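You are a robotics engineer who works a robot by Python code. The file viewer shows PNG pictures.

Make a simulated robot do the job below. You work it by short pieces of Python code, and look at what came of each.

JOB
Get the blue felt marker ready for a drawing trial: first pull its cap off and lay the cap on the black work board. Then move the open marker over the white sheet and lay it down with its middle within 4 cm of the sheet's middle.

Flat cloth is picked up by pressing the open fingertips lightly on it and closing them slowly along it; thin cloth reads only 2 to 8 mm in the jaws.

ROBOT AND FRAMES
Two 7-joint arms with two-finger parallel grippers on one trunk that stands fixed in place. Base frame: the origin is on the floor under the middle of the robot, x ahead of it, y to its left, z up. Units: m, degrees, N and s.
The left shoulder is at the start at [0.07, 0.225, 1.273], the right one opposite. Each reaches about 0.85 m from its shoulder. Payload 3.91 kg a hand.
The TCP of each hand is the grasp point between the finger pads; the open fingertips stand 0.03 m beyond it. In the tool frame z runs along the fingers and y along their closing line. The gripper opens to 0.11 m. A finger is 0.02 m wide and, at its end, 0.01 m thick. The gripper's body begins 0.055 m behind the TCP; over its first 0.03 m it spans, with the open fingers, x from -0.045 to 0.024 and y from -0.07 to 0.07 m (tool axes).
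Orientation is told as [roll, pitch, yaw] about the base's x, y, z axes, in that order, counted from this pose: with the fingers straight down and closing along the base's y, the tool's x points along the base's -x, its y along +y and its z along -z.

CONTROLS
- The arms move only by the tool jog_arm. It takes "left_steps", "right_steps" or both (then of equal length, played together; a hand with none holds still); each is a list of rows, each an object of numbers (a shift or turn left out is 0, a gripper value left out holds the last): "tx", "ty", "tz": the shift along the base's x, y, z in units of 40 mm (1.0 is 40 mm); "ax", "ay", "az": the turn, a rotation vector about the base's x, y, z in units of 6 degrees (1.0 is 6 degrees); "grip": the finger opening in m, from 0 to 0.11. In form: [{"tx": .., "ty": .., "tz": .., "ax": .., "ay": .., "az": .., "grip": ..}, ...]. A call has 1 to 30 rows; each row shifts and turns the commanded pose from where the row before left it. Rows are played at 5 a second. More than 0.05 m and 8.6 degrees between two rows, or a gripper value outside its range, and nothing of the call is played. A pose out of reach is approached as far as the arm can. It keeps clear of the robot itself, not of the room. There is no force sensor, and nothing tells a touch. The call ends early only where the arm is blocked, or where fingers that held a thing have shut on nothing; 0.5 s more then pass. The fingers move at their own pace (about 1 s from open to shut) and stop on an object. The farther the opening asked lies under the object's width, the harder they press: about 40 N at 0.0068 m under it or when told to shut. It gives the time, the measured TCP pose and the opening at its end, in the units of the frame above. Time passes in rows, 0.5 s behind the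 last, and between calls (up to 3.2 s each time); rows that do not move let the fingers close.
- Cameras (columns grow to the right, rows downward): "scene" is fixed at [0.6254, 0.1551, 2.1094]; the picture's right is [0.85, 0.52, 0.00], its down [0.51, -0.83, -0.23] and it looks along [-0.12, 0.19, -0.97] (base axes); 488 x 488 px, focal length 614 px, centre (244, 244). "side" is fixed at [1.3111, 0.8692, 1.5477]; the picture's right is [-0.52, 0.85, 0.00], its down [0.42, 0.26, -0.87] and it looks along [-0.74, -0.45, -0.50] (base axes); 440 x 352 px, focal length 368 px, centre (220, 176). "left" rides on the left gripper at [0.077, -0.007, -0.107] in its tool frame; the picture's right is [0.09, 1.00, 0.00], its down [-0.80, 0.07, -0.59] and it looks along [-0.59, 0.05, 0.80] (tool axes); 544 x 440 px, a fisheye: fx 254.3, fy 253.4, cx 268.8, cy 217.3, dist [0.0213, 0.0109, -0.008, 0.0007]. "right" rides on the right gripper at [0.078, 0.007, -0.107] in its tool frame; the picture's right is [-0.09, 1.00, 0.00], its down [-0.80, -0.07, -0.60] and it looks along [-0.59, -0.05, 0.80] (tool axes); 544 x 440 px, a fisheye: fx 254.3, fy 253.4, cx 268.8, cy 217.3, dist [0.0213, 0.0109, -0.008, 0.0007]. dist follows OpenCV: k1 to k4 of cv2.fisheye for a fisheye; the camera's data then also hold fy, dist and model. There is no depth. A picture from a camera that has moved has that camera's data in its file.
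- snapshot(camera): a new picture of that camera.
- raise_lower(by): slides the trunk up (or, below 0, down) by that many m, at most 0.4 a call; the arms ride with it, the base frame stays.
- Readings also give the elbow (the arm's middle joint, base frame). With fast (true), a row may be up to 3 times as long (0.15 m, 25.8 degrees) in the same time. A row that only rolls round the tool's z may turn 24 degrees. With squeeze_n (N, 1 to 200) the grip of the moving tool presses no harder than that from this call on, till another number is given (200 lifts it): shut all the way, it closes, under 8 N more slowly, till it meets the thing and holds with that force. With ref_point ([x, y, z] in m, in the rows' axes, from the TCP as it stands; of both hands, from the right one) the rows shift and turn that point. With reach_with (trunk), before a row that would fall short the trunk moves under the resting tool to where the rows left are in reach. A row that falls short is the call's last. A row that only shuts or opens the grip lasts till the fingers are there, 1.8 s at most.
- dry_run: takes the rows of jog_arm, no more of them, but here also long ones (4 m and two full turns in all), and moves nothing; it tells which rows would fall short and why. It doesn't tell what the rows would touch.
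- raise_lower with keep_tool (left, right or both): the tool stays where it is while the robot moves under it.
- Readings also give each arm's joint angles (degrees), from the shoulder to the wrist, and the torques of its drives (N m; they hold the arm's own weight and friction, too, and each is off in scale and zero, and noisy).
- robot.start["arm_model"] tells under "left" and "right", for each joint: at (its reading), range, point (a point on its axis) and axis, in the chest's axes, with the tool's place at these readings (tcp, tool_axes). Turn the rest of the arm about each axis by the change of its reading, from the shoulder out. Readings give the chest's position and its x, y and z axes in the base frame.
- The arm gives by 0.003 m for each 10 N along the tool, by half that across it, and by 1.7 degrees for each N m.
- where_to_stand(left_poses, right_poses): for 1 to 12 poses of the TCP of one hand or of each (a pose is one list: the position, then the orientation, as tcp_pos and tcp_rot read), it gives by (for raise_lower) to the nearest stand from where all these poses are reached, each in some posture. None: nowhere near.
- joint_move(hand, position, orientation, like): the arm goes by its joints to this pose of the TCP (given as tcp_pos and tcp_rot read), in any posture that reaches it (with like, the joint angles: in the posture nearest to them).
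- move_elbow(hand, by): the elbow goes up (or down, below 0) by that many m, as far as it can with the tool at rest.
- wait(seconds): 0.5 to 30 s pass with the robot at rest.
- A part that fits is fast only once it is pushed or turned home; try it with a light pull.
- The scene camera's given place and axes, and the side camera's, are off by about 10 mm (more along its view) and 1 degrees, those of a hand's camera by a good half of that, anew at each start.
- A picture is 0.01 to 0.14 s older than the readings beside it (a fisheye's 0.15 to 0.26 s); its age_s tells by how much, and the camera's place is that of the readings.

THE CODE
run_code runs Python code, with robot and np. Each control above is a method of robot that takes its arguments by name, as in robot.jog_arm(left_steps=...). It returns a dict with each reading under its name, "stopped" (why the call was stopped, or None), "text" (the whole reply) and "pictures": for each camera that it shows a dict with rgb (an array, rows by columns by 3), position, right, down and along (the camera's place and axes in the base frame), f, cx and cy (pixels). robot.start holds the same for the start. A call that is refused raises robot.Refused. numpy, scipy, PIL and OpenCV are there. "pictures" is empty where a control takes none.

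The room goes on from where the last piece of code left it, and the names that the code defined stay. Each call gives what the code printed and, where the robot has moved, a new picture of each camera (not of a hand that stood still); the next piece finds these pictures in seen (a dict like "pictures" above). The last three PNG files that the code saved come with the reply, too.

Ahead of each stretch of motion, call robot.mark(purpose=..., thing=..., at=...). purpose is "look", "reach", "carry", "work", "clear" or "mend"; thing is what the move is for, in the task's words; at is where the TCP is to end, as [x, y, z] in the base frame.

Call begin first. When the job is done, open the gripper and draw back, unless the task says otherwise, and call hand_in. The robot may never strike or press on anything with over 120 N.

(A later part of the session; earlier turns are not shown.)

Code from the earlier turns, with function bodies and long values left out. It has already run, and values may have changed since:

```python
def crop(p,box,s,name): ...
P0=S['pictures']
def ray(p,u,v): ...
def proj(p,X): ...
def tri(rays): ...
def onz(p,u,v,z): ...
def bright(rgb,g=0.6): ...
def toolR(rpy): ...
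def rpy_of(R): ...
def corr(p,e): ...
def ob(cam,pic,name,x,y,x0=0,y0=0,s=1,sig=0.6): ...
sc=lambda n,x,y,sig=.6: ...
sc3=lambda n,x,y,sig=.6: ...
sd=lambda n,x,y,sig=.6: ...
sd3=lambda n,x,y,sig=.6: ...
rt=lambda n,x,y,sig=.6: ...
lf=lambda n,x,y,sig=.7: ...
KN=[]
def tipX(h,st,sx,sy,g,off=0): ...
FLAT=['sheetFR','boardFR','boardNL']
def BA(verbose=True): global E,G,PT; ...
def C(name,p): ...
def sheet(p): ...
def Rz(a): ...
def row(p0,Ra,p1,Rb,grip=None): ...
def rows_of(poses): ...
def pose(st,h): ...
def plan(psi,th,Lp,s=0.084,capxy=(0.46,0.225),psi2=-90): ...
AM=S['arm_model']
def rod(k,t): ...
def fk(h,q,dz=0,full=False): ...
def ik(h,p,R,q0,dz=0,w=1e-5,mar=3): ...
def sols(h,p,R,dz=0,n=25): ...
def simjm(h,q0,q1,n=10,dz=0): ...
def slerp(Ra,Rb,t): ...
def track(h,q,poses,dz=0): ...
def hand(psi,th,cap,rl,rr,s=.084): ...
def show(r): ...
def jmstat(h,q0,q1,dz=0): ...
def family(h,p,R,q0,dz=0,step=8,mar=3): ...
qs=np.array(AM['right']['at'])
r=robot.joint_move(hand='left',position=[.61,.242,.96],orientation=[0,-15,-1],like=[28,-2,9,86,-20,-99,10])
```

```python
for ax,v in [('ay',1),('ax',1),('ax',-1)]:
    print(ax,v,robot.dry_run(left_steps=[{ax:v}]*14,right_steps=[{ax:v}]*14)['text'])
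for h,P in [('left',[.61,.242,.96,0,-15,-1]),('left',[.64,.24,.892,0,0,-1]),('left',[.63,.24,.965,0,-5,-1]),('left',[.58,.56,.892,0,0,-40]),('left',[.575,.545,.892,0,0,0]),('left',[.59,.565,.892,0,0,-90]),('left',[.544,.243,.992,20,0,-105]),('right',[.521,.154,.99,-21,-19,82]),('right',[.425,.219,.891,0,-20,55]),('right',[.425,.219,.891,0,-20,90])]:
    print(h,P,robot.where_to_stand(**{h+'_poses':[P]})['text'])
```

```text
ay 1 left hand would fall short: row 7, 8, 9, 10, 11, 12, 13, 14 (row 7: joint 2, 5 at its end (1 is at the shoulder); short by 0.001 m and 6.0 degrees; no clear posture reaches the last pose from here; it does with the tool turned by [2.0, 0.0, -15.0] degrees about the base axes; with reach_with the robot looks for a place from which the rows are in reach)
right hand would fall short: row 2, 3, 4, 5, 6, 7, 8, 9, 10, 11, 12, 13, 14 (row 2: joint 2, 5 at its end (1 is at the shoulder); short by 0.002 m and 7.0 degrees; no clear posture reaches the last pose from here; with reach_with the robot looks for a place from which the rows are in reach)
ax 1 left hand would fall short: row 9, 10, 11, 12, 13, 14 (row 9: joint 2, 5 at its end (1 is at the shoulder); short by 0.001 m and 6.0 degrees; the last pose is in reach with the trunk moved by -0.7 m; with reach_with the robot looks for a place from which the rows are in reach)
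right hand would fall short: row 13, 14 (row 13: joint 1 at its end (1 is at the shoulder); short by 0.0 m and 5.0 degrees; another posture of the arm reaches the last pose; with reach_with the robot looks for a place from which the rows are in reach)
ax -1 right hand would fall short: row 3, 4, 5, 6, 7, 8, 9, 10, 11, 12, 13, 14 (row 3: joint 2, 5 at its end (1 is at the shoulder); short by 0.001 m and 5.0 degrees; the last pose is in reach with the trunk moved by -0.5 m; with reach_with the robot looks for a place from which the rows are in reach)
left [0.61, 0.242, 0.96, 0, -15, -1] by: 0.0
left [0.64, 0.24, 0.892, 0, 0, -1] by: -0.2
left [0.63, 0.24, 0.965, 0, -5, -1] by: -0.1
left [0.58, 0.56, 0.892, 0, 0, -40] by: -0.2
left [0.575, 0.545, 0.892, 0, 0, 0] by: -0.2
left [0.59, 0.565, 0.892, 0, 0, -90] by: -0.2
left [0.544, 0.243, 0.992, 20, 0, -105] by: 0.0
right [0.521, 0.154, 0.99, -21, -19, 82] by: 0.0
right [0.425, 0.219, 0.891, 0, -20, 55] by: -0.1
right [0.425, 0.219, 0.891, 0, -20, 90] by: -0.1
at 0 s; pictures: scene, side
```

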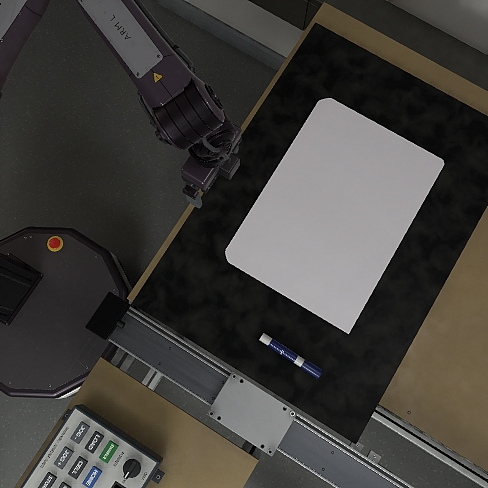

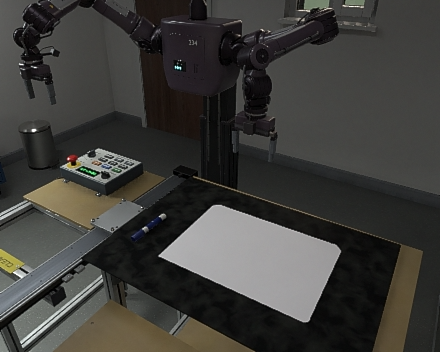

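```python
RG=np.array(AM['left']['range'])
def marg(q): return np.minimum(q-RG[:,0],RG[:,1]-q).min()
def bend(q): return np.degrees(np.arccos(np.cos(np.radians(q[4]))*np.cos(np.radians(q[5]))))
def bestq(h,p,R,dz,seed=None):
    yaw=rpy_of(R)[2]
    if seed is None: seed=[100,25,-115,60,-65,10,120+(yaw if h=='left' else -yaw+30)]
    F=family(h,np.array(p),R,seed,dz,step=8,mar=.5)
    if not F: return None
    return max(F,key=marg)
for h,P in [('left',[.61,.242,.96,0,-15,-1]),('left',[.64,.24,.892,0,0,-1]),('left',[.636,.24,.892,0,-10,-1]),('left',[.63,.24,.965,0,-5,-1]),('left',[.58,.56,.892,0,0,-40]),('left',[.575,.545,.892,0,0,0]),('left',[.575,.555,.892,0,-10,-20]),('left',[.544,.243,.992,20,0,-105]),('right',[.521,.154,.99,-21,-19,82]),('right',[.425,.219,.891,0,-20,55]),('right',[.425,.219,.891,0,-10,55])]:
    print(h,P)
    for dz in (0,-.1,-.15,-.2):
        q=bestq(h,P[:3],toolR(P[3:]),dz)
        print('    ',dz,None if q is None else (q.round(0),round(float(marg(q)),1),round(float(bend(q)))))
```

```text
left [0.61, 0.242, 0.96, 0, -15, -1]
     0 (array([ 101.,   37., -120.,   80.,  -58.,    2.,  133.]), 26.1, 58)
     -0.1 (array([ 118.,   36., -127.,   84.,  -62.,   13.,  138.]), 20.0, 62)
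     -0.15 (array([ 123.,   35., -125.,   83.,  -67.,   17.,  136.]), 17.5, 68)
     -0.2 (array([ 130.,   32., -129.,   81.,  -68.,   25.,  136.]), 16.3, 70)
left [0.64, 0.24, 0.892, 0, 0, -1]
     0 (array([ 50.,   6.,   7.,  41., -59., -92.,  50.]), 23.1, 91)
     -0.1 (array([ 102.,   17., -129.,   49.,  -70.,   31.,  122.]), 14.1, 73)
     -0.15 (array([ 109.,   16., -133.,   51.,  -71.,   37.,  123.]), 12.6, 75)
     -0.2 (array([ 115.,   14., -138.,   51.,  -72.,   45.,  122.]), 8.7, 78)
left [0.636, 0.24, 0.892, 0, -10, -1]
     0 (array([ 38.,   5.,   6.,  60., -55., -88.,  46.]), 27.3, 89)
     -0.1 (array([ 105.,   28., -124.,   68.,  -62.,   16.,  131.]), 22.5, 63)
     -0.15 (array([ 113.,   27., -128.,   70.,  -63.,   22.,  133.]), 18.8, 65)
     -0.2 (array([ 117.,   27., -127.,   69.,  -68.,   25.,  131.]), 16.2, 70)
left [0.63, 0.24, 0.965, 0, -5, -1]
     0 (array([ 101.,   25., -125.,   62.,  -63.,   20.,  129.]), 21.0, 65)
     -0.1 (array([ 114.,   24., -129.,   64.,  -69.,   29.,  129.]), 14.8, 72)
     -0.15 (array([ 121.,   21., -135.,   64.,  -69.,   37.,  129.]), 12.2, 73)
     -0.2 (array([ 126.,   18., -138.,   61.,  -72.,   44.,  126.]), 8.6, 77)
left [0.58, 0.56, 0.892, 0, 0, -40]
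     0 None
     -0.1 None
     -0.15 None
     -0.2 None
left [0.575, 0.545, 0.892, 0, 0, 0]
     0 (array([  79.,   30., -142.,   11.,  -59.,   51.,   91.]), 5.5, 71)
     -0.1 (array([  94.,   35., -136.,   21.,  -76.,   42.,   80.]), 8.4, 79)
     -0.15 (array([ 102.,   35., -144.,   24.,  -78.,   47.,   79.]), 3.3, 82)
     -0.2 None
left [0.575, 0.555, 0.892, 0, -10, -20]
     0 (array([  84.,   47., -119.,   32.,  -56.,   30.,   67.]), 27.5, 61)
     -0.1 (array([ 102.,   51., -129.,   43.,  -64.,   31.,   68.]), 17.9, 68)
     -0.15 (array([ 109.,   51., -130.,   43.,  -71.,   31.,   65.]), 12.7, 74)
     -0.2 (array([ 116.,   48., -138.,   41.,  -74.,   37.,   64.]), 9.2, 78)
left [0.544, 0.243, 0.992, 20, 0, -105]
     0 (array([ 107.,   53., -119.,  103.,  -57.,   -5.,   33.]), 27.2, 57)
     -0.1 (array([ 126.,   52., -124.,  105.,  -63.,    7.,   38.]), 20.9, 63)
     -0.15 (array([ 134.,   49., -127.,  104.,  -65.,   14.,   39.]), 18.8, 66)
     -0.2 (array([ 142.,   46., -130.,  102.,  -67.,   22.,   39.]), 17.2, 68)
right [0.521, 0.154, 0.99, -21, -19, 82]
     0 (array([ 88.,  -2., -96.,  77., -64., -21.,  87.]), 20.2, 66)
     -0.1 (array([ 109.,   -4., -103.,   81.,  -63.,   -2.,   99.]), 19.4, 63)
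     -0.15 (array([ 118.,   -4., -104.,   81.,  -62.,    7.,  101.]), 18.9, 62)
     -0.2 (array([ 123.,   -4., -102.,   78.,  -65.,   13.,  100.]), 18.8, 66)
right [0.425, 0.219, 0.891, 0, -20, 55]
     0 (array([ 62., -12., -82.,  65., -67., -36.,  97.]), 10.7, 72)
     -0.1 (array([ 83., -13., -88.,  74., -73., -17., 117.]), 10.3, 74)
     -0.15 (array([ 96., -13., -93.,  77., -71.,  -5., 125.]), 10.1, 71)
     -0.2 (array([106., -13., -93.,  78., -71.,   4., 129.]), 10.2, 71)
right [0.425, 0.219, 0.891, 0, -10, 55]
     0 (array([ 66., -22., -83.,  49., -76., -29.,  98.]), 0.9, 78)
     -0.1 (array([ 87., -21., -90.,  59., -80.,  -8., 115.]), 1.6, 80)
     -0.15 (array([ 96., -21., -91.,  61., -81.,   1., 118.]), 1.7, 81)
     -0.2 (array([108., -21., -95.,  64., -78.,  15., 123.]), 1.7, 78)
at 0 s; pictures: none, as the robot has not moved
```

```python
for p,o in [([.61,.242,.96],[0,-15,-1]),([.60,.245,.975],[0,-15,-1]),([.59,.245,.98],[0,-20,-1]),([.59,.245,.98],[0,-10,-1])]:
    print(p,o)
    for q in family('left',np.array(p),toolR(o),[101,37,-120,80,-58,2,133],step=16): print(q.round(0),np.array(jmstat('left',AM['left']['at'],q)),round(bend(q)))
```

```text
[0.61, 0.242, 0.96] [0, -15, -1]
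[ 112.   30. -140.   83.  -44.   11.  144.] [0.142 0.154 0.064] 45
[ 107.   34. -130.   82.  -51.    7.  138.] [0.118 0.125 0.058] 52
[ 101.   37. -120.   80.  -58.    2.  133.] [0.103 0.104 0.053] 58
[  95.   39. -108.   79.  -64.   -3.  129.] [0.097 0.1   0.048] 64
[ 88.  41. -97.  77. -69.  -8. 125.] [0.095 0.104 0.044] 69
[ 81.  41. -86.  76. -74. -14. 121.] [0.096 0.11  0.04 ] 74
[ 74.  40. -74.  74. -78. -21. 118.] [0.098 0.116 0.036] 79
[ 69.  39. -66.  73. -81. -25. 116.] [0.1   0.12  0.034] 82
[0.6, 0.245, 0.975] [0, -15, -1]
[ 115.   32. -140.   87.  -46.   11.  144.] [0.135 0.149 0.063] 47
[ 110.   36. -130.   85.  -53.    7.  139.] [0.112 0.12  0.058] 53
[ 103.   40. -119.   84.  -60.    2.  134.] [0.098 0.099 0.053] 60
[  96.   42. -108.   82.  -65.   -3.  130.] [0.092 0.096 0.049] 66
[ 89.  43. -97.  81. -71.  -8. 126.] [0.09  0.1   0.045] 71
[ 82.  43. -85.  80. -76. -14. 123.] [0.091 0.106 0.041] 76
[ 75.  42. -74.  78. -80. -20. 120.] [0.092 0.112 0.038] 81
[0.59, 0.245, 0.98] [0, -20, -1]
[ 117.   36. -140.   94.  -43.    3.  145.] [0.122 0.138 0.055] 44
[ 111.   41. -130.   93.  -51.   -0.  140.] [0.099 0.108 0.051] 51
[ 104.   44. -119.   92.  -57.   -5.  136.] [0.087 0.087 0.046] 57
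[  97.   47. -108.   91.  -62.   -9.  132.] [0.084 0.09  0.042] 63
[ 89.  48. -96.  89. -67. -13. 129.] [0.083 0.095 0.039] 68
[ 81.  48. -85.  88. -72. -18. 125.] [0.083 0.1   0.035] 73
[ 73.  47. -73.  87. -77. -23. 123.] [0.085 0.106 0.032] 78
[ 66.  45. -62.  86. -81. -29. 120.] [0.087 0.11  0.03 ] 82
[0.59, 0.245, 0.98] [0, -10, -1]
[ 115.   31. -140.   85.  -49.   17.  143.] [0.138 0.152 0.064] 51
[ 110.   35. -130.   83.  -57.   12.  138.] [0.115 0.124 0.06 ] 58
[ 104.   38. -119.   82.  -64.    7.  134.] [0.101 0.103 0.056] 64
[  97.   40. -108.   80.  -70.    2.  130.] [0.094 0.096 0.052] 70
[ 90.  41. -97.  78. -76.  -4. 126.] [0.092 0.1   0.049] 76
[ 83.  41. -85.  77. -81. -10. 123.] [0.092 0.106 0.046] 81
at 0 s; pictures: none, as the robot has not moved
```

```python
robot.mark(purpose='reach',thing='blue felt marker',at=[.636,.24,.892])
r=robot.joint_move(hand='left',position=[.605,.242,.98],orientation=[0,-16,-1],like=[88,44,-95,82,-70,-10,126]);show(r);st1=r
```

```text
time_s: 4.0
left_tcp_pos: [0.6075, 0.2433, 0.9788]
left_tcp_rot: [-0.1, -16.0, -0.8]
left_gripper_width: 0.1099
left_joint angles: [88.1, 43.3, -92.7, 81.8, -72.8, -10.5, 126.5]
left_joint torques: [19.23, 1.04, 8.51, 0.55, 0.53, 0.11, 0.01]
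left_elbow: [0.3039, 0.4159, 1.2603]
right_tcp_pos: [0.5504, -0.3463, 1.1417]
right_tcp_rot: [0.0, 0.1, 0.1]
right_gripper_width: 0.1101
right_joint angles: [-39.9, 146.4, 28.7, 81.7, -68.7, 43.0, 124.1]
right_joint torques: [13.92, 5.81, 4.9, -5.69, 0.03, -0.15, 0.05]
right_elbow: [0.2446, -0.3827, 1.4532]
trunk travel left (down, up): [-0.768, 0.172]
chest position: [0.0065, -0.0009, 1.2675]
chest axes: [[1.0, 0.0, -0.0049], [0.0, 1.0, 0.0002], [0.0049, -0.0002, 1.0]]
at 4 s; pictures: scene, left, side
```

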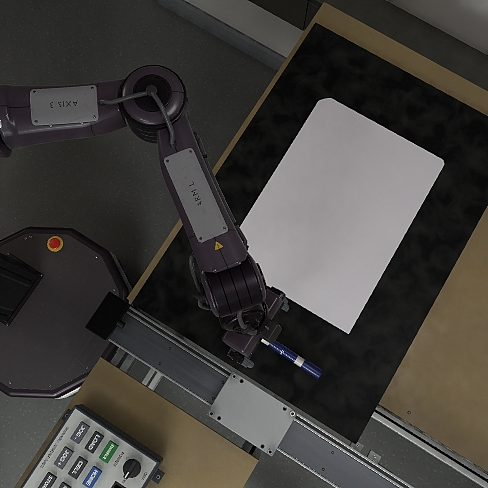

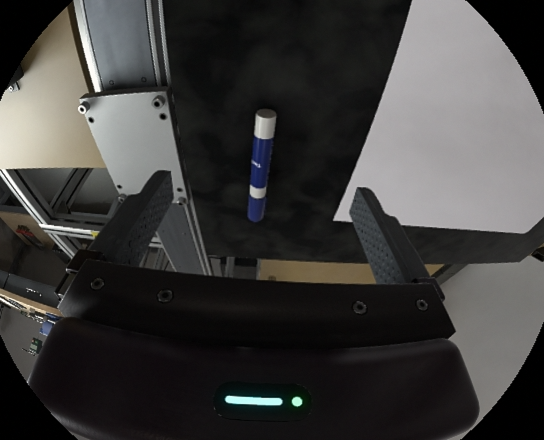

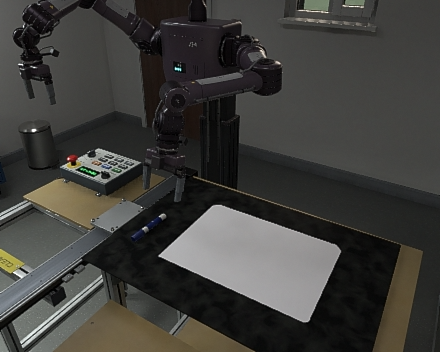

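```python
P1=dict(seen)
p=C('left',P1['left'])
for n in ['tail','ring','end','s1','s2','s3','h1','h2','h3','h4','sheetFR','boardFR']: print(n,(proj(p,PT[n])+.5-[70,80])*5)
crop(bright(P1['left']['rgb']),(70,80,360,280),5,'a.png')
crop(bright(P1['left']['rgb']),(230,100,290,230),10,'b.png')
crop(bright(P1['side']['rgb']),(120,140,210,250),10,'c.png')
```

```text
tail [984.8971 201.6731]
ring [946.4336 530.2798]
end [935.1244 669.9995]
s1 [ 71.972  120.6907]
s2 [445.7022  97.9942]
s3 [563.1254 596.4244]
h1 [107.3719 185.2707]
h2 [468.3107 166.1946]
h3 [553.433  533.9132]
h4 [252.2071 522.0971]
sheetFR [1320.4989  688.9834]
boardFR [695.3487 862.3849]
at 4 s; pictures: a.png, b.png, c.png
```

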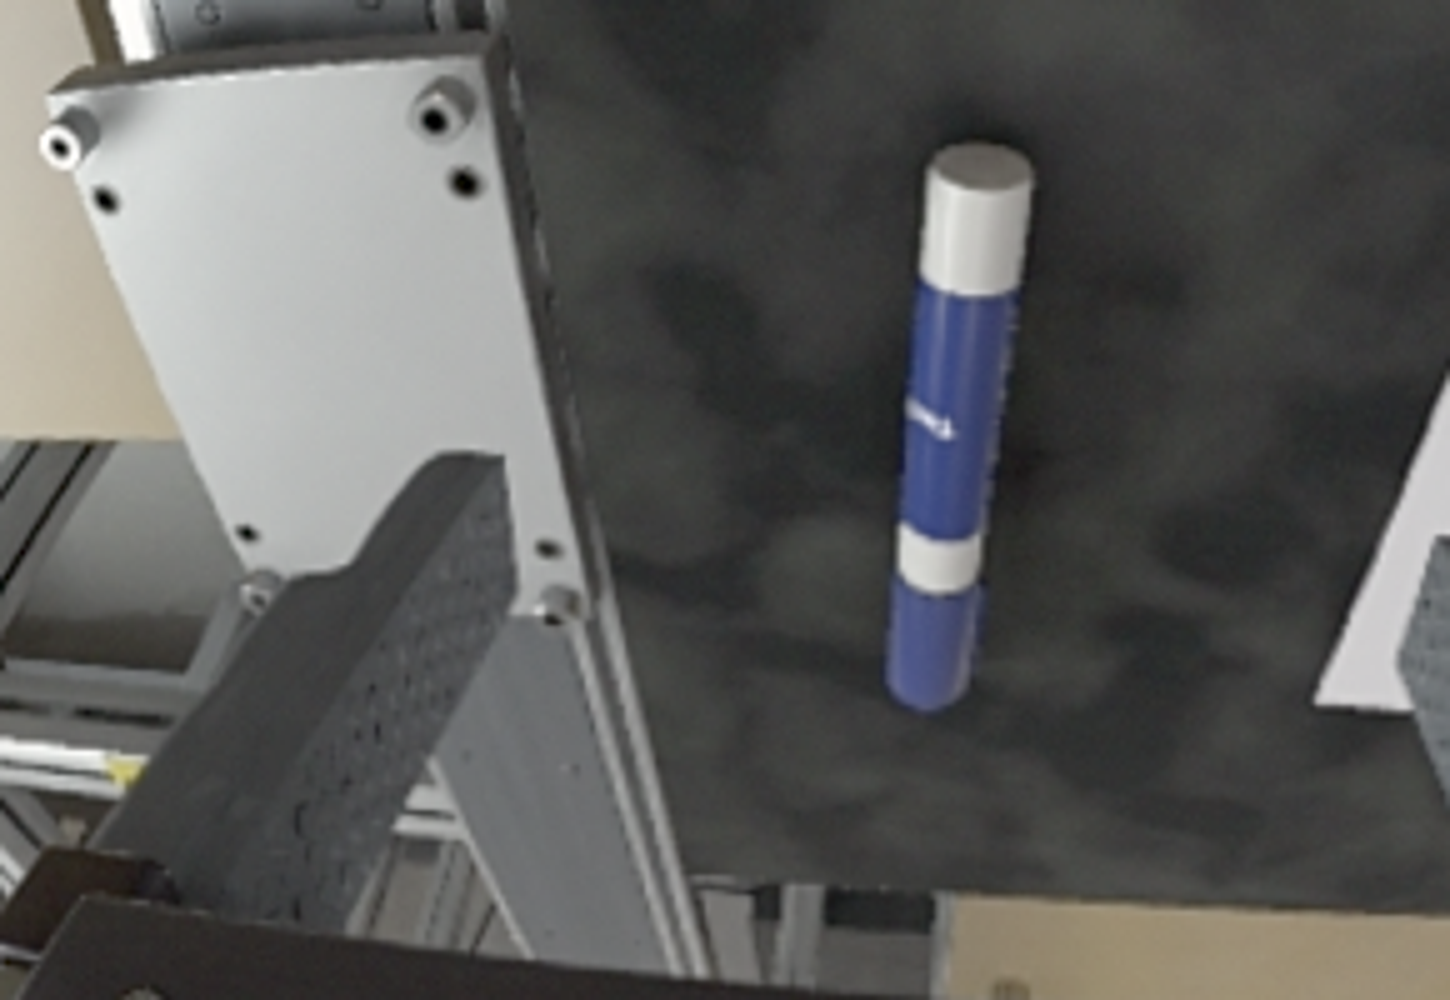

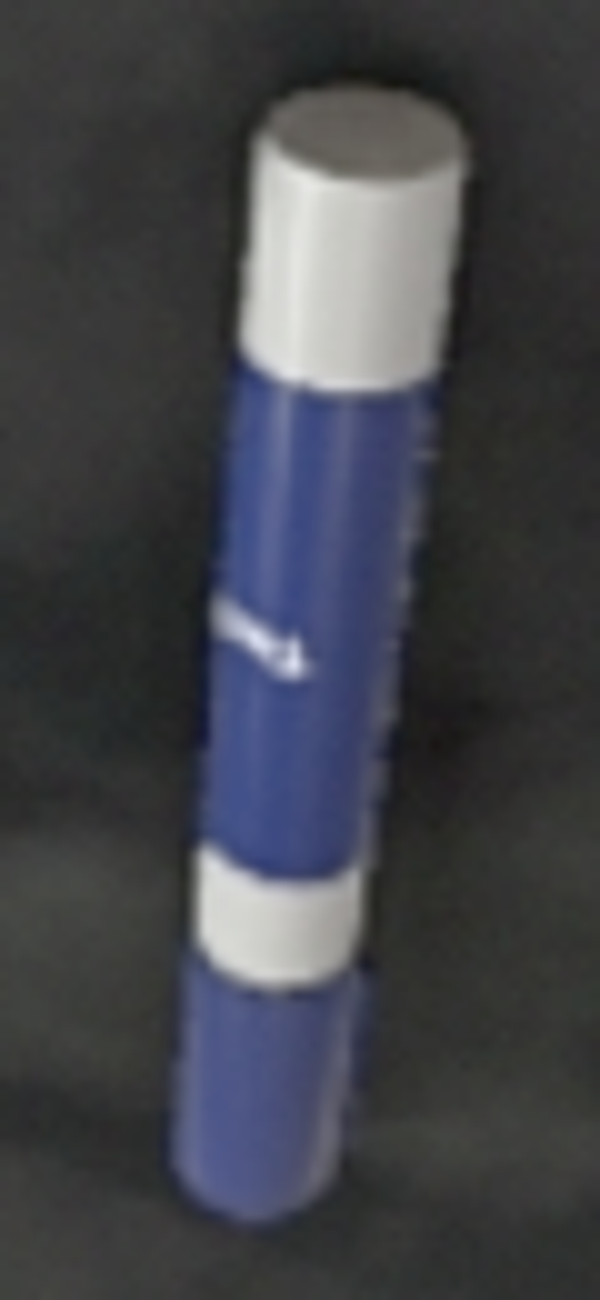

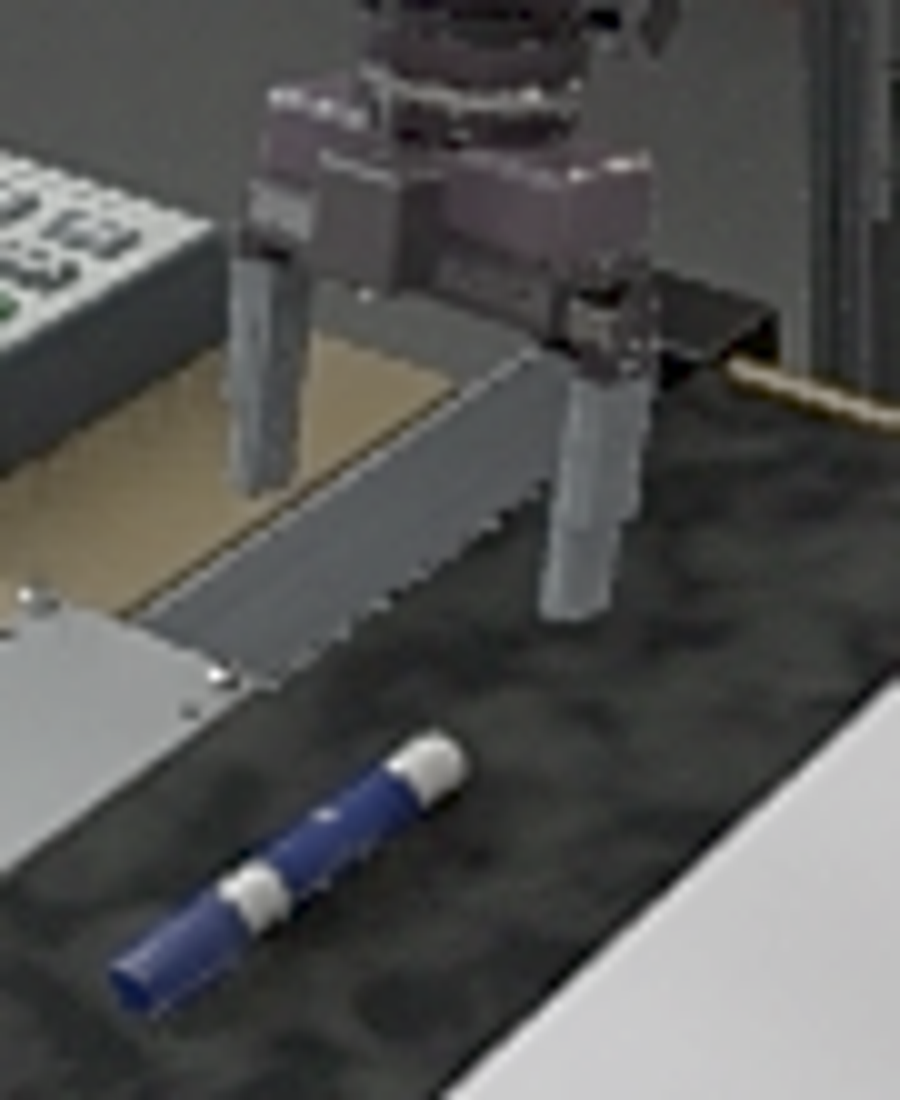

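```python
l1=lambda n,x,y,sig=.5:ob('left',P1['left'],n,x,y,70,80,5,sig)
l1('s1',59,147,1);l1('s2',434,120,1);l1('s3',553,614,1);l1('h1',105,199);l1('h2',464,183);l1('h3',547,548);l1('h4',247,533);l1('sheetFR',1314,706)
l1b=lambda n,x,y,sig=.7:ob('left',P1['left'],n,x,y,230,100,10,sig)
l1b('tail',350,242);l1b('ring',279,892);l1b('end',256,1168)
KN.append(('side',P1['side'],('left',st1,0,-1,.004),np.array([120+26.4-.5,140+49.2-.5]),0.6))
KN.append(('side',P1['side'],('left',st1,0,1,.004),np.array([120+57.3-.5,140+61.7-.5]),0.6))
BA()
```

```text
res left s1 [-0.6526  1.616 ]
res left s1 [ 0.8256 -1.4338]
res scene left -1 -1 [ 0.8509 -1.387 ]
28.93383350627633 [0.0097 0.0015 0.0288]
scene [0.0013 0.0006 0.0201] [-1.1074 -0.2998 -0.4016]
side [ 0.0002 -0.0072 -0.0042] [-0.4543  0.2953 -0.3175]
left [ 0.0032 -0.0032  0.0032] [-0.4818  0.2411 -0.5177]
right [ 0.0047 -0.0014 -0.004 ] [-0.5347  0.0586  0.0618]
blk1 [0.3006 0.0705 0.858 ] [0.0013 0.0016 0.0025]
blk2 [0.301  0.1538 0.8592] [0.0012 0.0015 0.0025]
blk3 [0.3483 0.0701 0.8591] [0.0013 0.0015 0.0025]
blue [ 0.4771 -0.1521  0.8725] [0.0012 0.0011 0.0022]
boardFR [0.8678 0.1636 0.863 ] [0.0019 0.0017 0.0019]
boardNL [0.3488 0.8897 0.8625] [0.0017 0.0026 0.0019]
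end [0.744  0.2367 0.8743] [0.0015 0.0008 0.0017]
estop [ 0.5288 -0.2744  0.9019] [0.0017 0.0015 0.0042]
green [ 0.4763 -0.098   0.8713] [0.0012 0.0011 0.0021]
h1 [0.6209 0.0638 0.8613] [0.001  0.0009 0.0015]
h2 [0.6211 0.1458 0.8615] [0.001  0.0007 0.0016]
h3 [0.7189 0.1454 0.8618] [0.0012 0.0007 0.0015]
h4 [0.719  0.0638 0.8621] [0.0012 0.0009 0.0015]
r1 [0.4647 0.0886 0.842 ] [0.0012 0.0012 0.002 ]
r2 [0.4648 0.1246 0.8412] [0.0012 0.0012 0.002 ]
ring [0.6961 0.2372 0.8747] [0.0014 0.0007 0.0017]
s1 [0.6039 0.0631 0.8658] [0.0011 0.001  0.0016]
s2 [0.6044 0.1456 0.8671] [0.0011 0.0009 0.0017]
s3 [0.7362 0.1456 0.8667] [0.0013 0.0009 0.0017]
s4 [0.7362 0.0632 0.8647] [0.0013 0.0011 0.0019]
sheetFR [0.7538 0.3347 0.8643] [0.0014 0.0009 0.0016]
shelfFL [0.7295 0.034  0.8158] [0.0015 0.0013 0.0026]
shelfFR [ 0.7303 -0.3209  0.8146] [0.002  0.0013 0.0026]
shelfNL [0.3518 0.0337 0.8154] [0.0016 0.0015 0.0036]
tabNL [0.3373 0.948  0.8557] [0.0021 0.0029 0.0028]
tabNR [0.3376 0.1614 0.8528] [0.0012 0.0015 0.0026]
tail [0.6181 0.2391 0.8733] [0.0012 0.0006 0.0019]
at 4 s; pictures: none, as the robot has not moved
```

```python
def hand(psi,thl,thr,cap,rl,rr,s=.076,d=.023):
    a=Rz(psi)@[1,0,0]
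    RL=rod(a,np.radians(rl))@toolR([0,-thl,psi]);RR=rod(a,np.radians(rr))@toolR([0,-thr,psi+180])
    cap=np.array(cap);return a,(cap-a*s-RL[:,2]*d,RL),(cap-RR[:,2]*d,RR)
def rep(h,P,dz=-.005):
    q=bestq(h,P[0],P[1],dz,seed=[100,40,-115,85,-60,0,120+rpy_of(P[1])[2]] if h=='left' else [85,0,-95,75,-60,-20,90]);return None if q is None else (q.round(0),round(float(marg(q)),1),round(float(bend(q))))
for xy in [(.42,.215),(.46,.215),(.50,.215)]:
  for th in (15,20):
    for yaw in (55,75,90):
        RD=toolR([0,-th,yaw]);print(xy,th,yaw,rep('right',(np.array([*xy,.872])-RD[:,2]*.023,RD)))
for psi,cap,rl in [(-105,(.53,.16,.97),0),(-105,(.53,.16,.97),10),(-90,(.55,.15,.97),0),(-90,(.55,.15,.97),10),(-100,(.52,.19,.96),0)]:
    a,Lh,Rg=hand(psi,10,20,cap,rl,rl);print(psi,cap,rl,rep('left',Lh),rep('right',Rg))
```

```text
(0.42, 0.215) 15 55 (array([ 67., -15., -86.,  63., -73., -29., 105.]), 8.3, 75)
(0.42, 0.215) 15 75 (array([ 70., -14., -88.,  62., -71., -20.,  85.]), 9.4, 72)
(0.42, 0.215) 15 90 (array([ 69., -14., -86.,  59., -72., -16.,  67.]), 8.7, 73)
(0.42, 0.215) 20 55 (array([ 62., -10., -82.,  70., -69., -37., 101.]), 13.1, 74)
(0.42, 0.215) 20 75 (array([ 68.,  -8., -88.,  69., -65., -21.,  84.]), 14.5, 67)
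(0.42, 0.215) 20 90 (array([ 68.,  -9., -86.,  65., -67., -16.,  66.]), 13.7, 68)
(0.46, 0.215) 15 55 (array([ 66., -17., -80.,  53., -72., -30.,  94.]), 6.3, 74)
(0.46, 0.215) 15 75 (array([ 69., -16., -84.,  51., -71., -20.,  75.]), 6.6, 72)
(0.46, 0.215) 15 90 (array([ 72., -18., -87.,  47., -70., -11.,  60.]), 5.0, 71)
(0.46, 0.215) 20 55 (array([ 64., -11., -81.,  62., -67., -33.,  94.]), 11.6, 71)
(0.46, 0.215) 20 75 (array([ 70., -11., -88.,  60., -64., -17.,  78.]), 12.2, 65)
(0.46, 0.215) 20 90 (array([ 73., -12., -91.,  55., -64.,  -7.,  63.]), 10.6, 64)
(0.5, 0.215) 15 55 (array([ 67., -21., -75.,  40., -69., -31.,  82.]), 2.4, 72)
(0.5, 0.215) 15 75 (array([ 70., -22., -81.,  35., -69., -18.,  64.]), 1.2, 70)
(0.5, 0.215) 15 90 None
(0.5, 0.215) 20 55 (array([ 66., -14., -80.,  51., -64., -29.,  87.]), 8.7, 68)
(0.5, 0.215) 20 75 (array([ 72., -15., -89.,  47., -63., -11.,  71.]), 8.1, 63)
(0.5, 0.215) 20 90 (array([ 76., -18., -95.,  40., -63.,   2.,  57.]), 4.9, 63)
-105 (0.53, 0.16, 0.97) 0 (array([ 110.,   38., -127.,   82.,  -63.,   28.,   30.]), 20.1, 67) (array([  92.,   -4., -100.,   64.,  -62.,    8.,   86.]), 18.8, 62)
-105 (0.53, 0.16, 0.97) 10 (array([ 109.,   48., -121.,   92.,  -59.,   16.,   30.]), 25.1, 60) (array([ 91.,  -3., -97.,  71., -63.,  -6.,  87.]), 20.2, 63)
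-90 (0.55, 0.15, 0.97) 0 (array([ 111.,   39., -126.,   85.,  -61.,   25.,   47.]), 20.7, 64) (array([  92.,   -7., -101.,   52.,  -64.,   18.,   64.]), 15.8, 65)
-90 (0.55, 0.15, 0.97) 10 (array([ 109.,   48., -121.,   95.,  -58.,   11.,   48.]), 25.9, 59) (array([ 89.,  -1., -96.,  65., -62.,   1.,  65.]), 21.7, 62)
-100 (0.52, 0.19, 0.96) 0 (array([ 111.,   44., -129.,   86.,  -62.,   25.,   32.]), 18.3, 65) (array([ 87., -10., -93.,  55., -67.,   4.,  76.]), 13.1, 67)
at 4 s; pictures: none, as the robot has not moved
```

```python
RW=[.505,.07,1.055]
for q in family('right',np.array(RW),toolR([0,-20,75]),[100,5,-105,80,-60,8,90],step=16): print(q.round(0),np.array(jmstat('right',st1['right_joint angles'],q)))
robot.mark(purpose='reach',thing='cap of the marker',at=RW)
try:
    r=robot.joint_move(hand='right',position=RW,orientation=[0,-20,75],like=[112,3,-112,82,-58,16,100]);show(r);st2=r
except robot.Refused as e: print(e)
```

```text
[ 131.   -2. -141.   94.  -15.   29.  122.] [0.216 0.314 0.051]
[ 127.    3. -134.   93.  -25.   27.  116.] [0.218 0.321 0.054]
[ 121.    7. -126.   92.  -35.   25.  109.] [0.221 0.327 0.058]
[ 116.   10. -118.   91.  -45.   22.  103.] [0.227 0.334 0.065]
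[ 109.   12. -110.   89.  -54.   17.   98.] [0.233 0.344 0.073]
[ 102.   14. -101.   87.  -62.   12.   93.] [0.238 0.353 0.081]
[ 95.  14. -91.  86. -70.   6.  89.] [0.243 0.361 0.092]
[ 89.  13. -82.  84. -78.  -1.  85.] [0.25  0.371 0.103]
time_s: 10.2
left_tcp_pos: [0.6059, 0.243, 0.9788]
left_tcp_rot: [-0.1, -15.9, -1.1]
left_gripper_width: 0.1099
left_joint angles: [88.1, 43.3, -92.7, 81.9, -72.9, -10.5, 126.2]
left_joint torques: [18.9, 0.6, 8.34, 0.51, 0.67, 0.06, 0.0]
left_elbow: [0.3039, 0.4159, 1.2603]
right_tcp_pos: [0.5047, 0.0705, 1.0537]
right_tcp_rot: [0.4, -20.1, 74.8]
right_gripper_width: 0.1101
right_joint angles: [112.4, 12.5, -112.1, 91.5, -51.0, 18.9, 100.7]
right_joint torques: [16.16, 2.88, 7.41, -3.26, 0.49, -0.07, -0.07]
right_elbow: [0.3462, -0.2755, 1.3736]
trunk travel left (down, up): [-0.763, 0.177]
chest position: [0.0066, 0.0021, 1.267]
chest axes: [[1.0, 0.0, -0.0048], [0.0, 1.0, -0.0012], [0.0048, 0.0012, 1.0]]
at 10 s; pictures: scene, right, side
```

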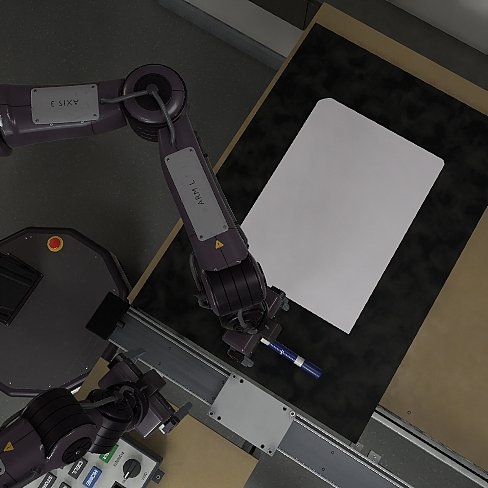

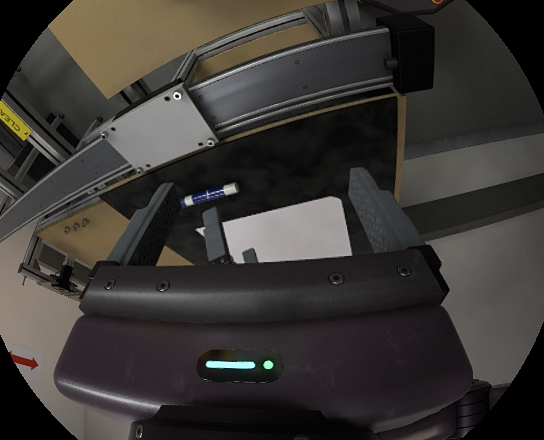

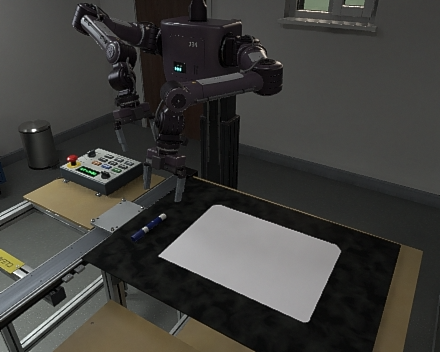

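```python
P2=dict(seen)
p=C('right',P2['right'])
for n in ['tail','ring','s1','s2','s3','s4','h1','h2','h3','h4','sheetFR','boardFR']: print(n,(proj(p,PT[n])+.5-[85,75])*7)
for n in ['r1','r2','tabNR','blk1','blk2','blk3']: print(n,(proj(p,PT[n])+.5-[270,0])*7)
for sx in (1,-1):
  for sy in (-1,1): print(sx,sy,(proj(p,tipX('left',st2,sx,sy,G))+.5-[85,75])*7)
crop(bright(P2['right']['rgb']),(85,75,285,275),7,'a.png')
crop(bright(P2['right']['rgb']),(270,0,450,120),7,'b.png')
crop(bright(P2['scene']['rgb']),(100,290,300,440),7,'c.png')
```

```text
tail [1027.7311  801.8103]
ring [739.5953 883.6621]
s1 [646.0537 137.263 ]
s2 [878.1711 476.9749]
s3 [381.4647 676.4005]
s4 [133.4399 423.7204]
h1 [574.8589 167.5076]
h2 [809.247  486.5388]
h3 [441.1132 636.1986]
h4 [193.844  383.5243]
sheetFR [ 770.548  1080.9407]
boardFR [101.9853 858.4043]
r1 [193.2298 432.9855]
r2 [248.7116 606.2617]
tabNR [952.7466 656.1909]
blk1 [1152.1846  186.0845]
blk2 [1140.032   611.2626]
blk3 [893.3003 214.6905]
1 -1 [948.603  934.9496]
1 1 [1182.5384 1198.3546]
-1 -1 [855.8836 981.489 ]
-1 1 [1107.3518 1232.6285]
at 10 s; pictures: a.png, b.png, c.png
```

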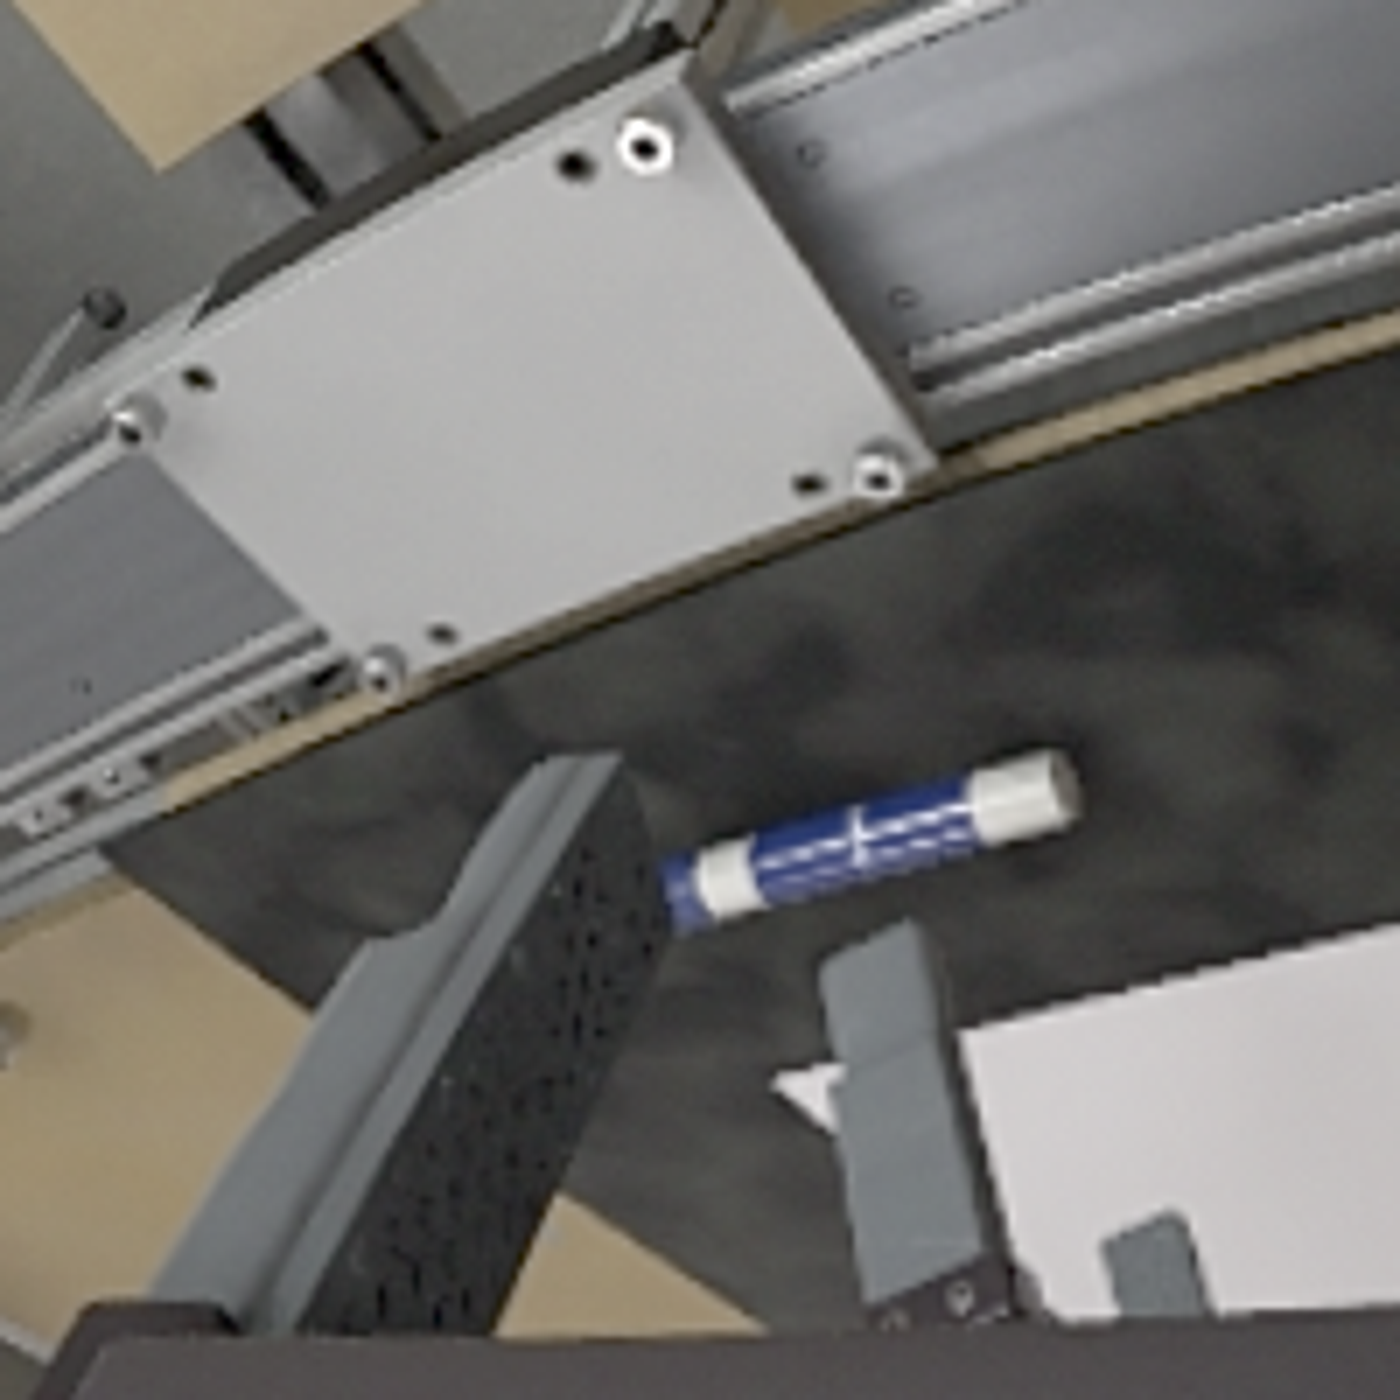

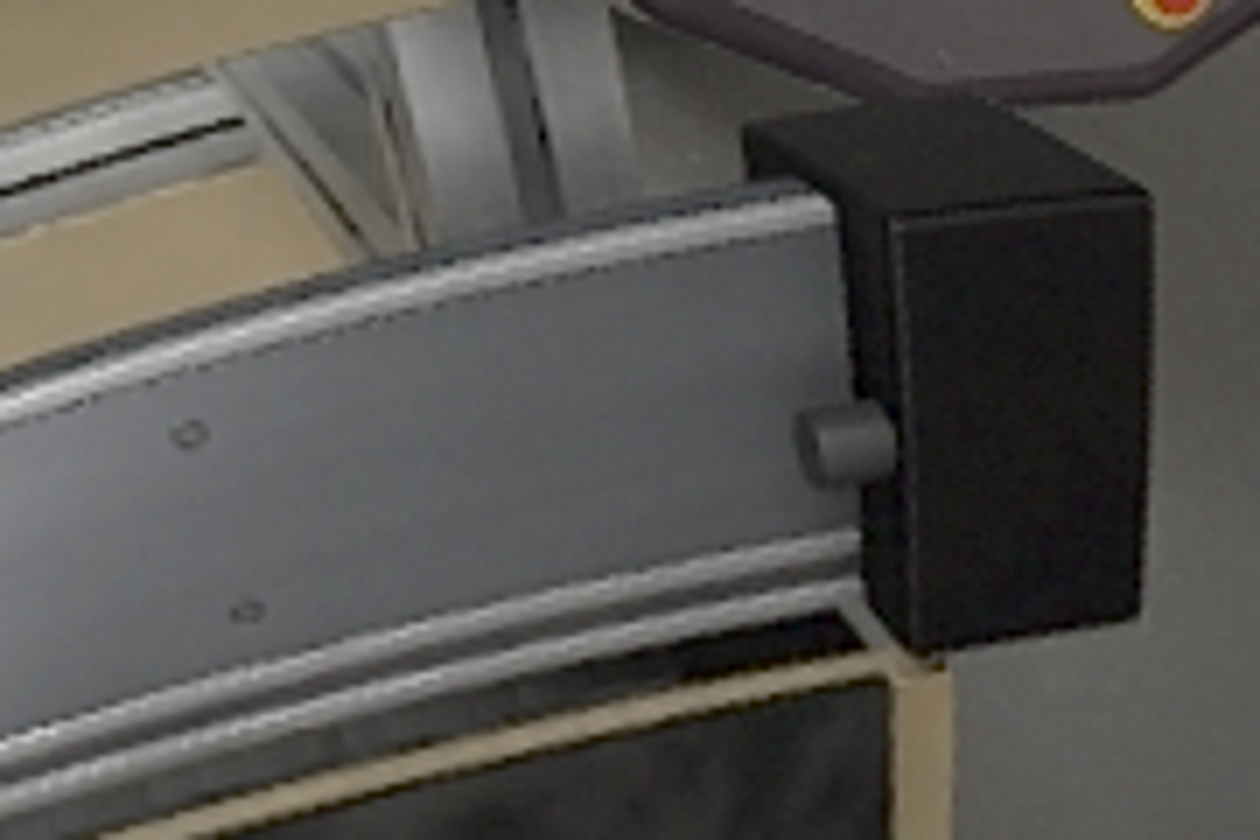

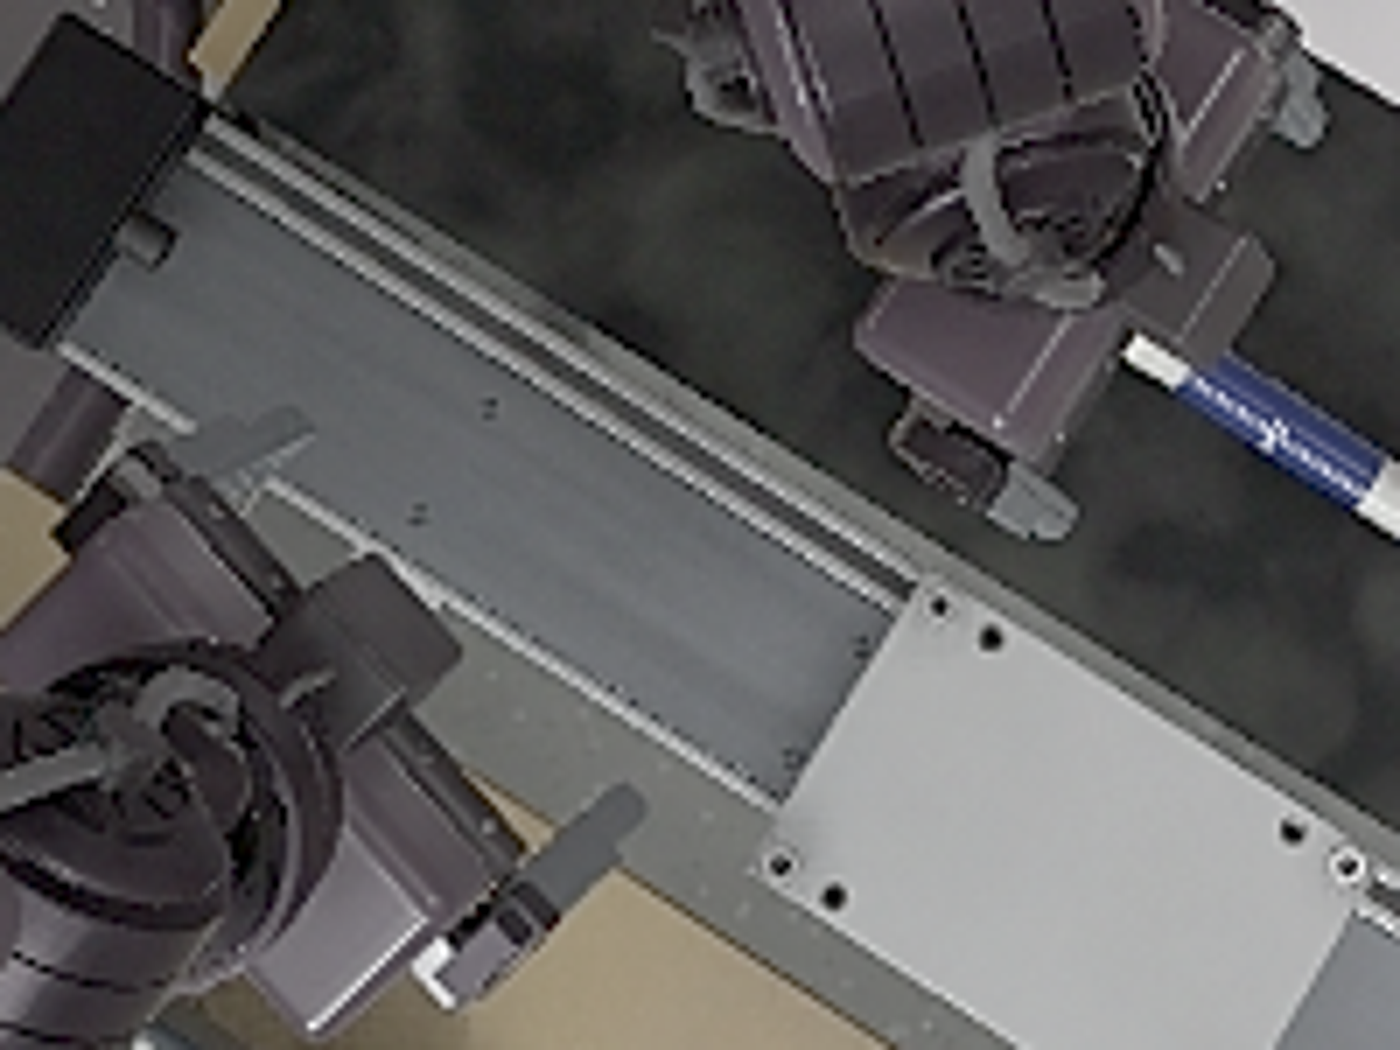

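```python
r2=lambda n,x,y,sig=.6:ob('right',P2['right'],n,x,y,85,75,7,sig)
r2b=lambda n,x,y,sig=.6:ob('right',P2['right'],n,x,y,270,0,7,sig)
r2('s1',645,147,1);r2('s2',877,480,1);r2('s3',381,681,1);r2('s4',130,430,1);r2('h1',574,164);r2('h2',808,483);r2('h3',442,634);r2('h4',197,377);r2('sheetFR',768,1078);r2('boardFR',100,852,1);r2('shelfFL',160,173)
r2('tail0',1063,786);l1b('tail0',361,134);ob('scene',P0['scene'],'tail0',163,163,245,320,10)
r2('ring',733,877)
r2b('r1',189,435);r2b('r2',246,611);r2b('tabNR',953,668,1.2);r2b('blk1',1150,195,1);r2b('blk2',1140,617,1);r2b('blk3',893,222,1)
r2b('boardNR',890,682,1);lf('boardNR',230,279,1);FLAT.append('boardNR')
KN.append(('right',P2['right'],('left',st2,1,1,0),np.array([85+1181/7-.5,75+1205/7-.5]),1.0))
KN.append(('right',P2['right'],('left',st2,-1,1,0),np.array([85+1100/7-.5,75+1241/7-.5]),1.0))
BA()
```

```text
res left tabNL [0.6469 1.3976]
res left s1 [-0.6524  1.8118]
res left s1 [ 1.0101 -1.2364]
res scene left -1 -1 [ 0.6182 -1.4865]
res right left -1 1 [ 1.0706 -1.0715]
39.34868832215683 [0.0097 0.0014 0.0285]
scene [0.0012 0.0014 0.0196] [-1.0705 -0.2694 -0.3507]
side [-0.0009 -0.0056 -0.0065] [-0.3896  0.3669 -0.2645]
left [ 0.0032 -0.0029  0.0034] [-0.3937  0.2172 -0.5841]
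right [ 0.0049 -0.0011 -0.0041] [-0.4893  0.0366  0.0681]
blk1 [0.3011 0.0713 0.8593] [0.0009 0.0009 0.0017]
blk2 [0.3013 0.1543 0.8604] [0.0008 0.001  0.0016]
blk3 [0.3486 0.0707 0.8603] [0.0008 0.0009 0.0017]
blue [ 0.477  -0.1519  0.8727] [0.0008 0.0009 0.002 ]
boardFR [0.8684 0.1631 0.8611] [0.0016 0.0014 0.0016]
boardNL [0.3488 0.8915 0.8605] [0.0015 0.0025 0.0017]
boardNR [0.3528 0.1614 0.8599] [0.0011 0.0016 0.0016]
end [0.7444 0.2366 0.874 ] [0.0013 0.0008 0.0016]
estop [ 0.5288 -0.2744  0.9025] [0.0015 0.0015 0.0042]
green [ 0.4763 -0.0979  0.8715] [0.0008 0.0009 0.0019]
h1 [0.621  0.0636 0.8612] [0.0006 0.0006 0.0013]
h2 [0.6213 0.1456 0.8613] [0.0006 0.0005 0.0012]
h3 [0.7191 0.1453 0.8616] [0.0009 0.0006 0.0013]
h4 [0.719  0.0636 0.8617] [0.0008 0.0007 0.0013]
r1 [0.4651 0.0887 0.8423] [0.0006 0.0008 0.0016]
r2 [0.4651 0.1249 0.8417] [0.0006 0.0008 0.0015]
ring [0.6971 0.2369 0.8735] [0.0011 0.0007 0.0015]
s1 [0.6042 0.0634 0.8663] [0.0007 0.0008 0.0014]
s2 [0.6046 0.1457 0.8673] [0.0007 0.0007 0.0014]
s3 [0.7364 0.1457 0.8668] [0.001  0.0008 0.0015]
s4 [0.7366 0.0633 0.8652] [0.001  0.001  0.0017]
sheetFR [0.7546 0.3349 0.8631] [0.0012 0.0008 0.0014]
shelfFL [0.7295 0.0342 0.815 ] [0.0012 0.0009 0.002 ]
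shelfFR [ 0.7301 -0.3209  0.8149] [0.0016 0.0013 0.0026]
shelfNL [0.3519 0.034  0.8154] [0.0013 0.0013 0.0032]
tabNL [0.3376 0.9497 0.8543] [0.002  0.0028 0.0027]
tabNR [0.3379 0.1622 0.8545] [0.0008 0.001  0.0017]
tail [0.6184 0.2391 0.8731] [0.001  0.0006 0.0018]
tail0 [0.6089 0.2392 0.8716] [0.0008 0.0006 0.0016]
at 10 s; pictures: none, as the robot has not moved
```

```python
TH=8
RLg=toolR([0,-TH,-1.1]); Lg=(np.array([.648,.2384,.8715])-RLg[:,2]*.023,RLg)
a,Lh,Rg=hand(-105,TH,20,(.53,.16,.97),0,0,s=.078)
L0=pose(st2,'left');Rw=pose(st2,'right')
Rd=(np.array([.44,.22,.872])-Rg[1][:,2]*.023,Rg[1])
RLd=toolR([0,-TH,-20]);Ld=(np.array([.601,.544,.8715])-Rz(-20)@[.022,0,0]-RLd[:,2]*.023,RLd)
Lu=(Lh[0]-a*.04,Lh[1])
L=[L0,Lg+(.017,),(Lg[0]+[0,0,.04],Lg[1]),Lh,Lh,Lu,Lu,(Ld[0]+[0,0,.05],RLd),Ld]
R=[Rw,Rw,Rw,Rw+(.045,),Rg+(.02,),(Rg[0]+a*.03,Rg[1]),Rd,(Rd[0]+[0,-.05,.11],Rd[1]),(Rd[0]+[0,-.05,.11],Rd[1])]
print(Lg[0],Lh[0],Rg[0],Rd[0],Ld[0])
print(robot.dry_run(left_steps=rows_of(L),right_steps=rows_of(R))['text'])
```

```text
[0.6448 0.2385 0.8943] [0.551  0.2384 0.9928] [0.528  0.1524 0.9916] [0.438  0.2124 0.8936] [0.5773 0.5526 0.8943]
every row is in reach
at 10 s; pictures: scene, side
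```

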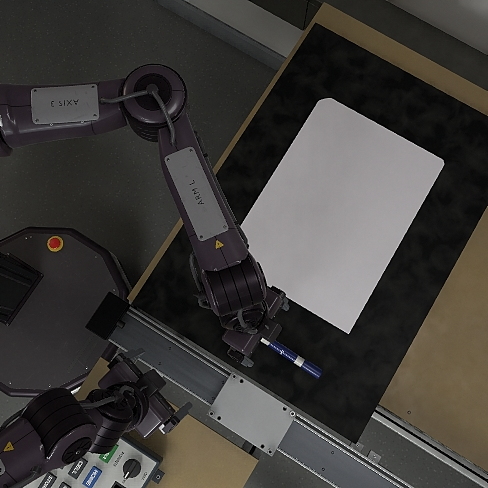

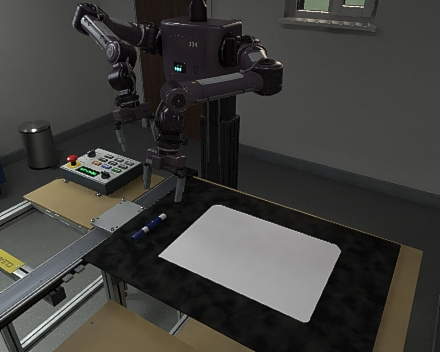

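```python
from math import comb
def bez(Ps,t):
    n=len(Ps)-1;return sum(comb(n,i)*t**i*(1-t)**(n-i)*np.array(P) for i,P in enumerate(Ps))
def ease(t): return t*t*(3-2*t)
def path(A,B,n,via=(),grip=None,rw=(0,1)):
    out=[]
    for i in range(n+1):
        t=ease(i/n);u=ease(float(np.clip((i/n-rw[0])/(rw[1]-rw[0]),0,1)))
        out.append((bez([A[0],*via,B[0]],t),slerp(A[1],B[1],u),grip))
    return rows_of(out)
def brief(r):
    print(r['stopped'],r['time_s'])
    for h in ('left','right'): print(h,r[h+'_tcp_pos'],r[h+'_tcp_rot'],r[h+'_gripper_width'],r[h+'_joint angles'],r[h+'_joint torques'])
robot.mark(purpose='reach',thing='blue felt marker',at=Lg[0].tolist())
r=robot.jog_arm(left_steps=path(L0,Lg,9,via=[Lg[0]-RLg[:,2]*.05],grip=.045,rw=(0,.75)));brief(r);st3=r
```

```text
None 13.3
left [0.6438, 0.2372, 0.8946] [-0.1, -8.2, -0.8] 0.0445 [81.4, 27.0, -96.2, 52.3, -69.7, -3.6, 114.6] [21.34, 0.64, 6.6, 0.49, 0.36, 0.06, 0.08]
right [0.5042, 0.0707, 1.054] [0.4, -20.1, 74.8] 0.1101 [112.4, 12.5, -112.0, 91.6, -51.1, 18.9, 100.8] [15.55, 2.45, 7.65, -3.62, 0.61, -0.07, -0.01]
at 13 s; pictures: scene, left, side
```

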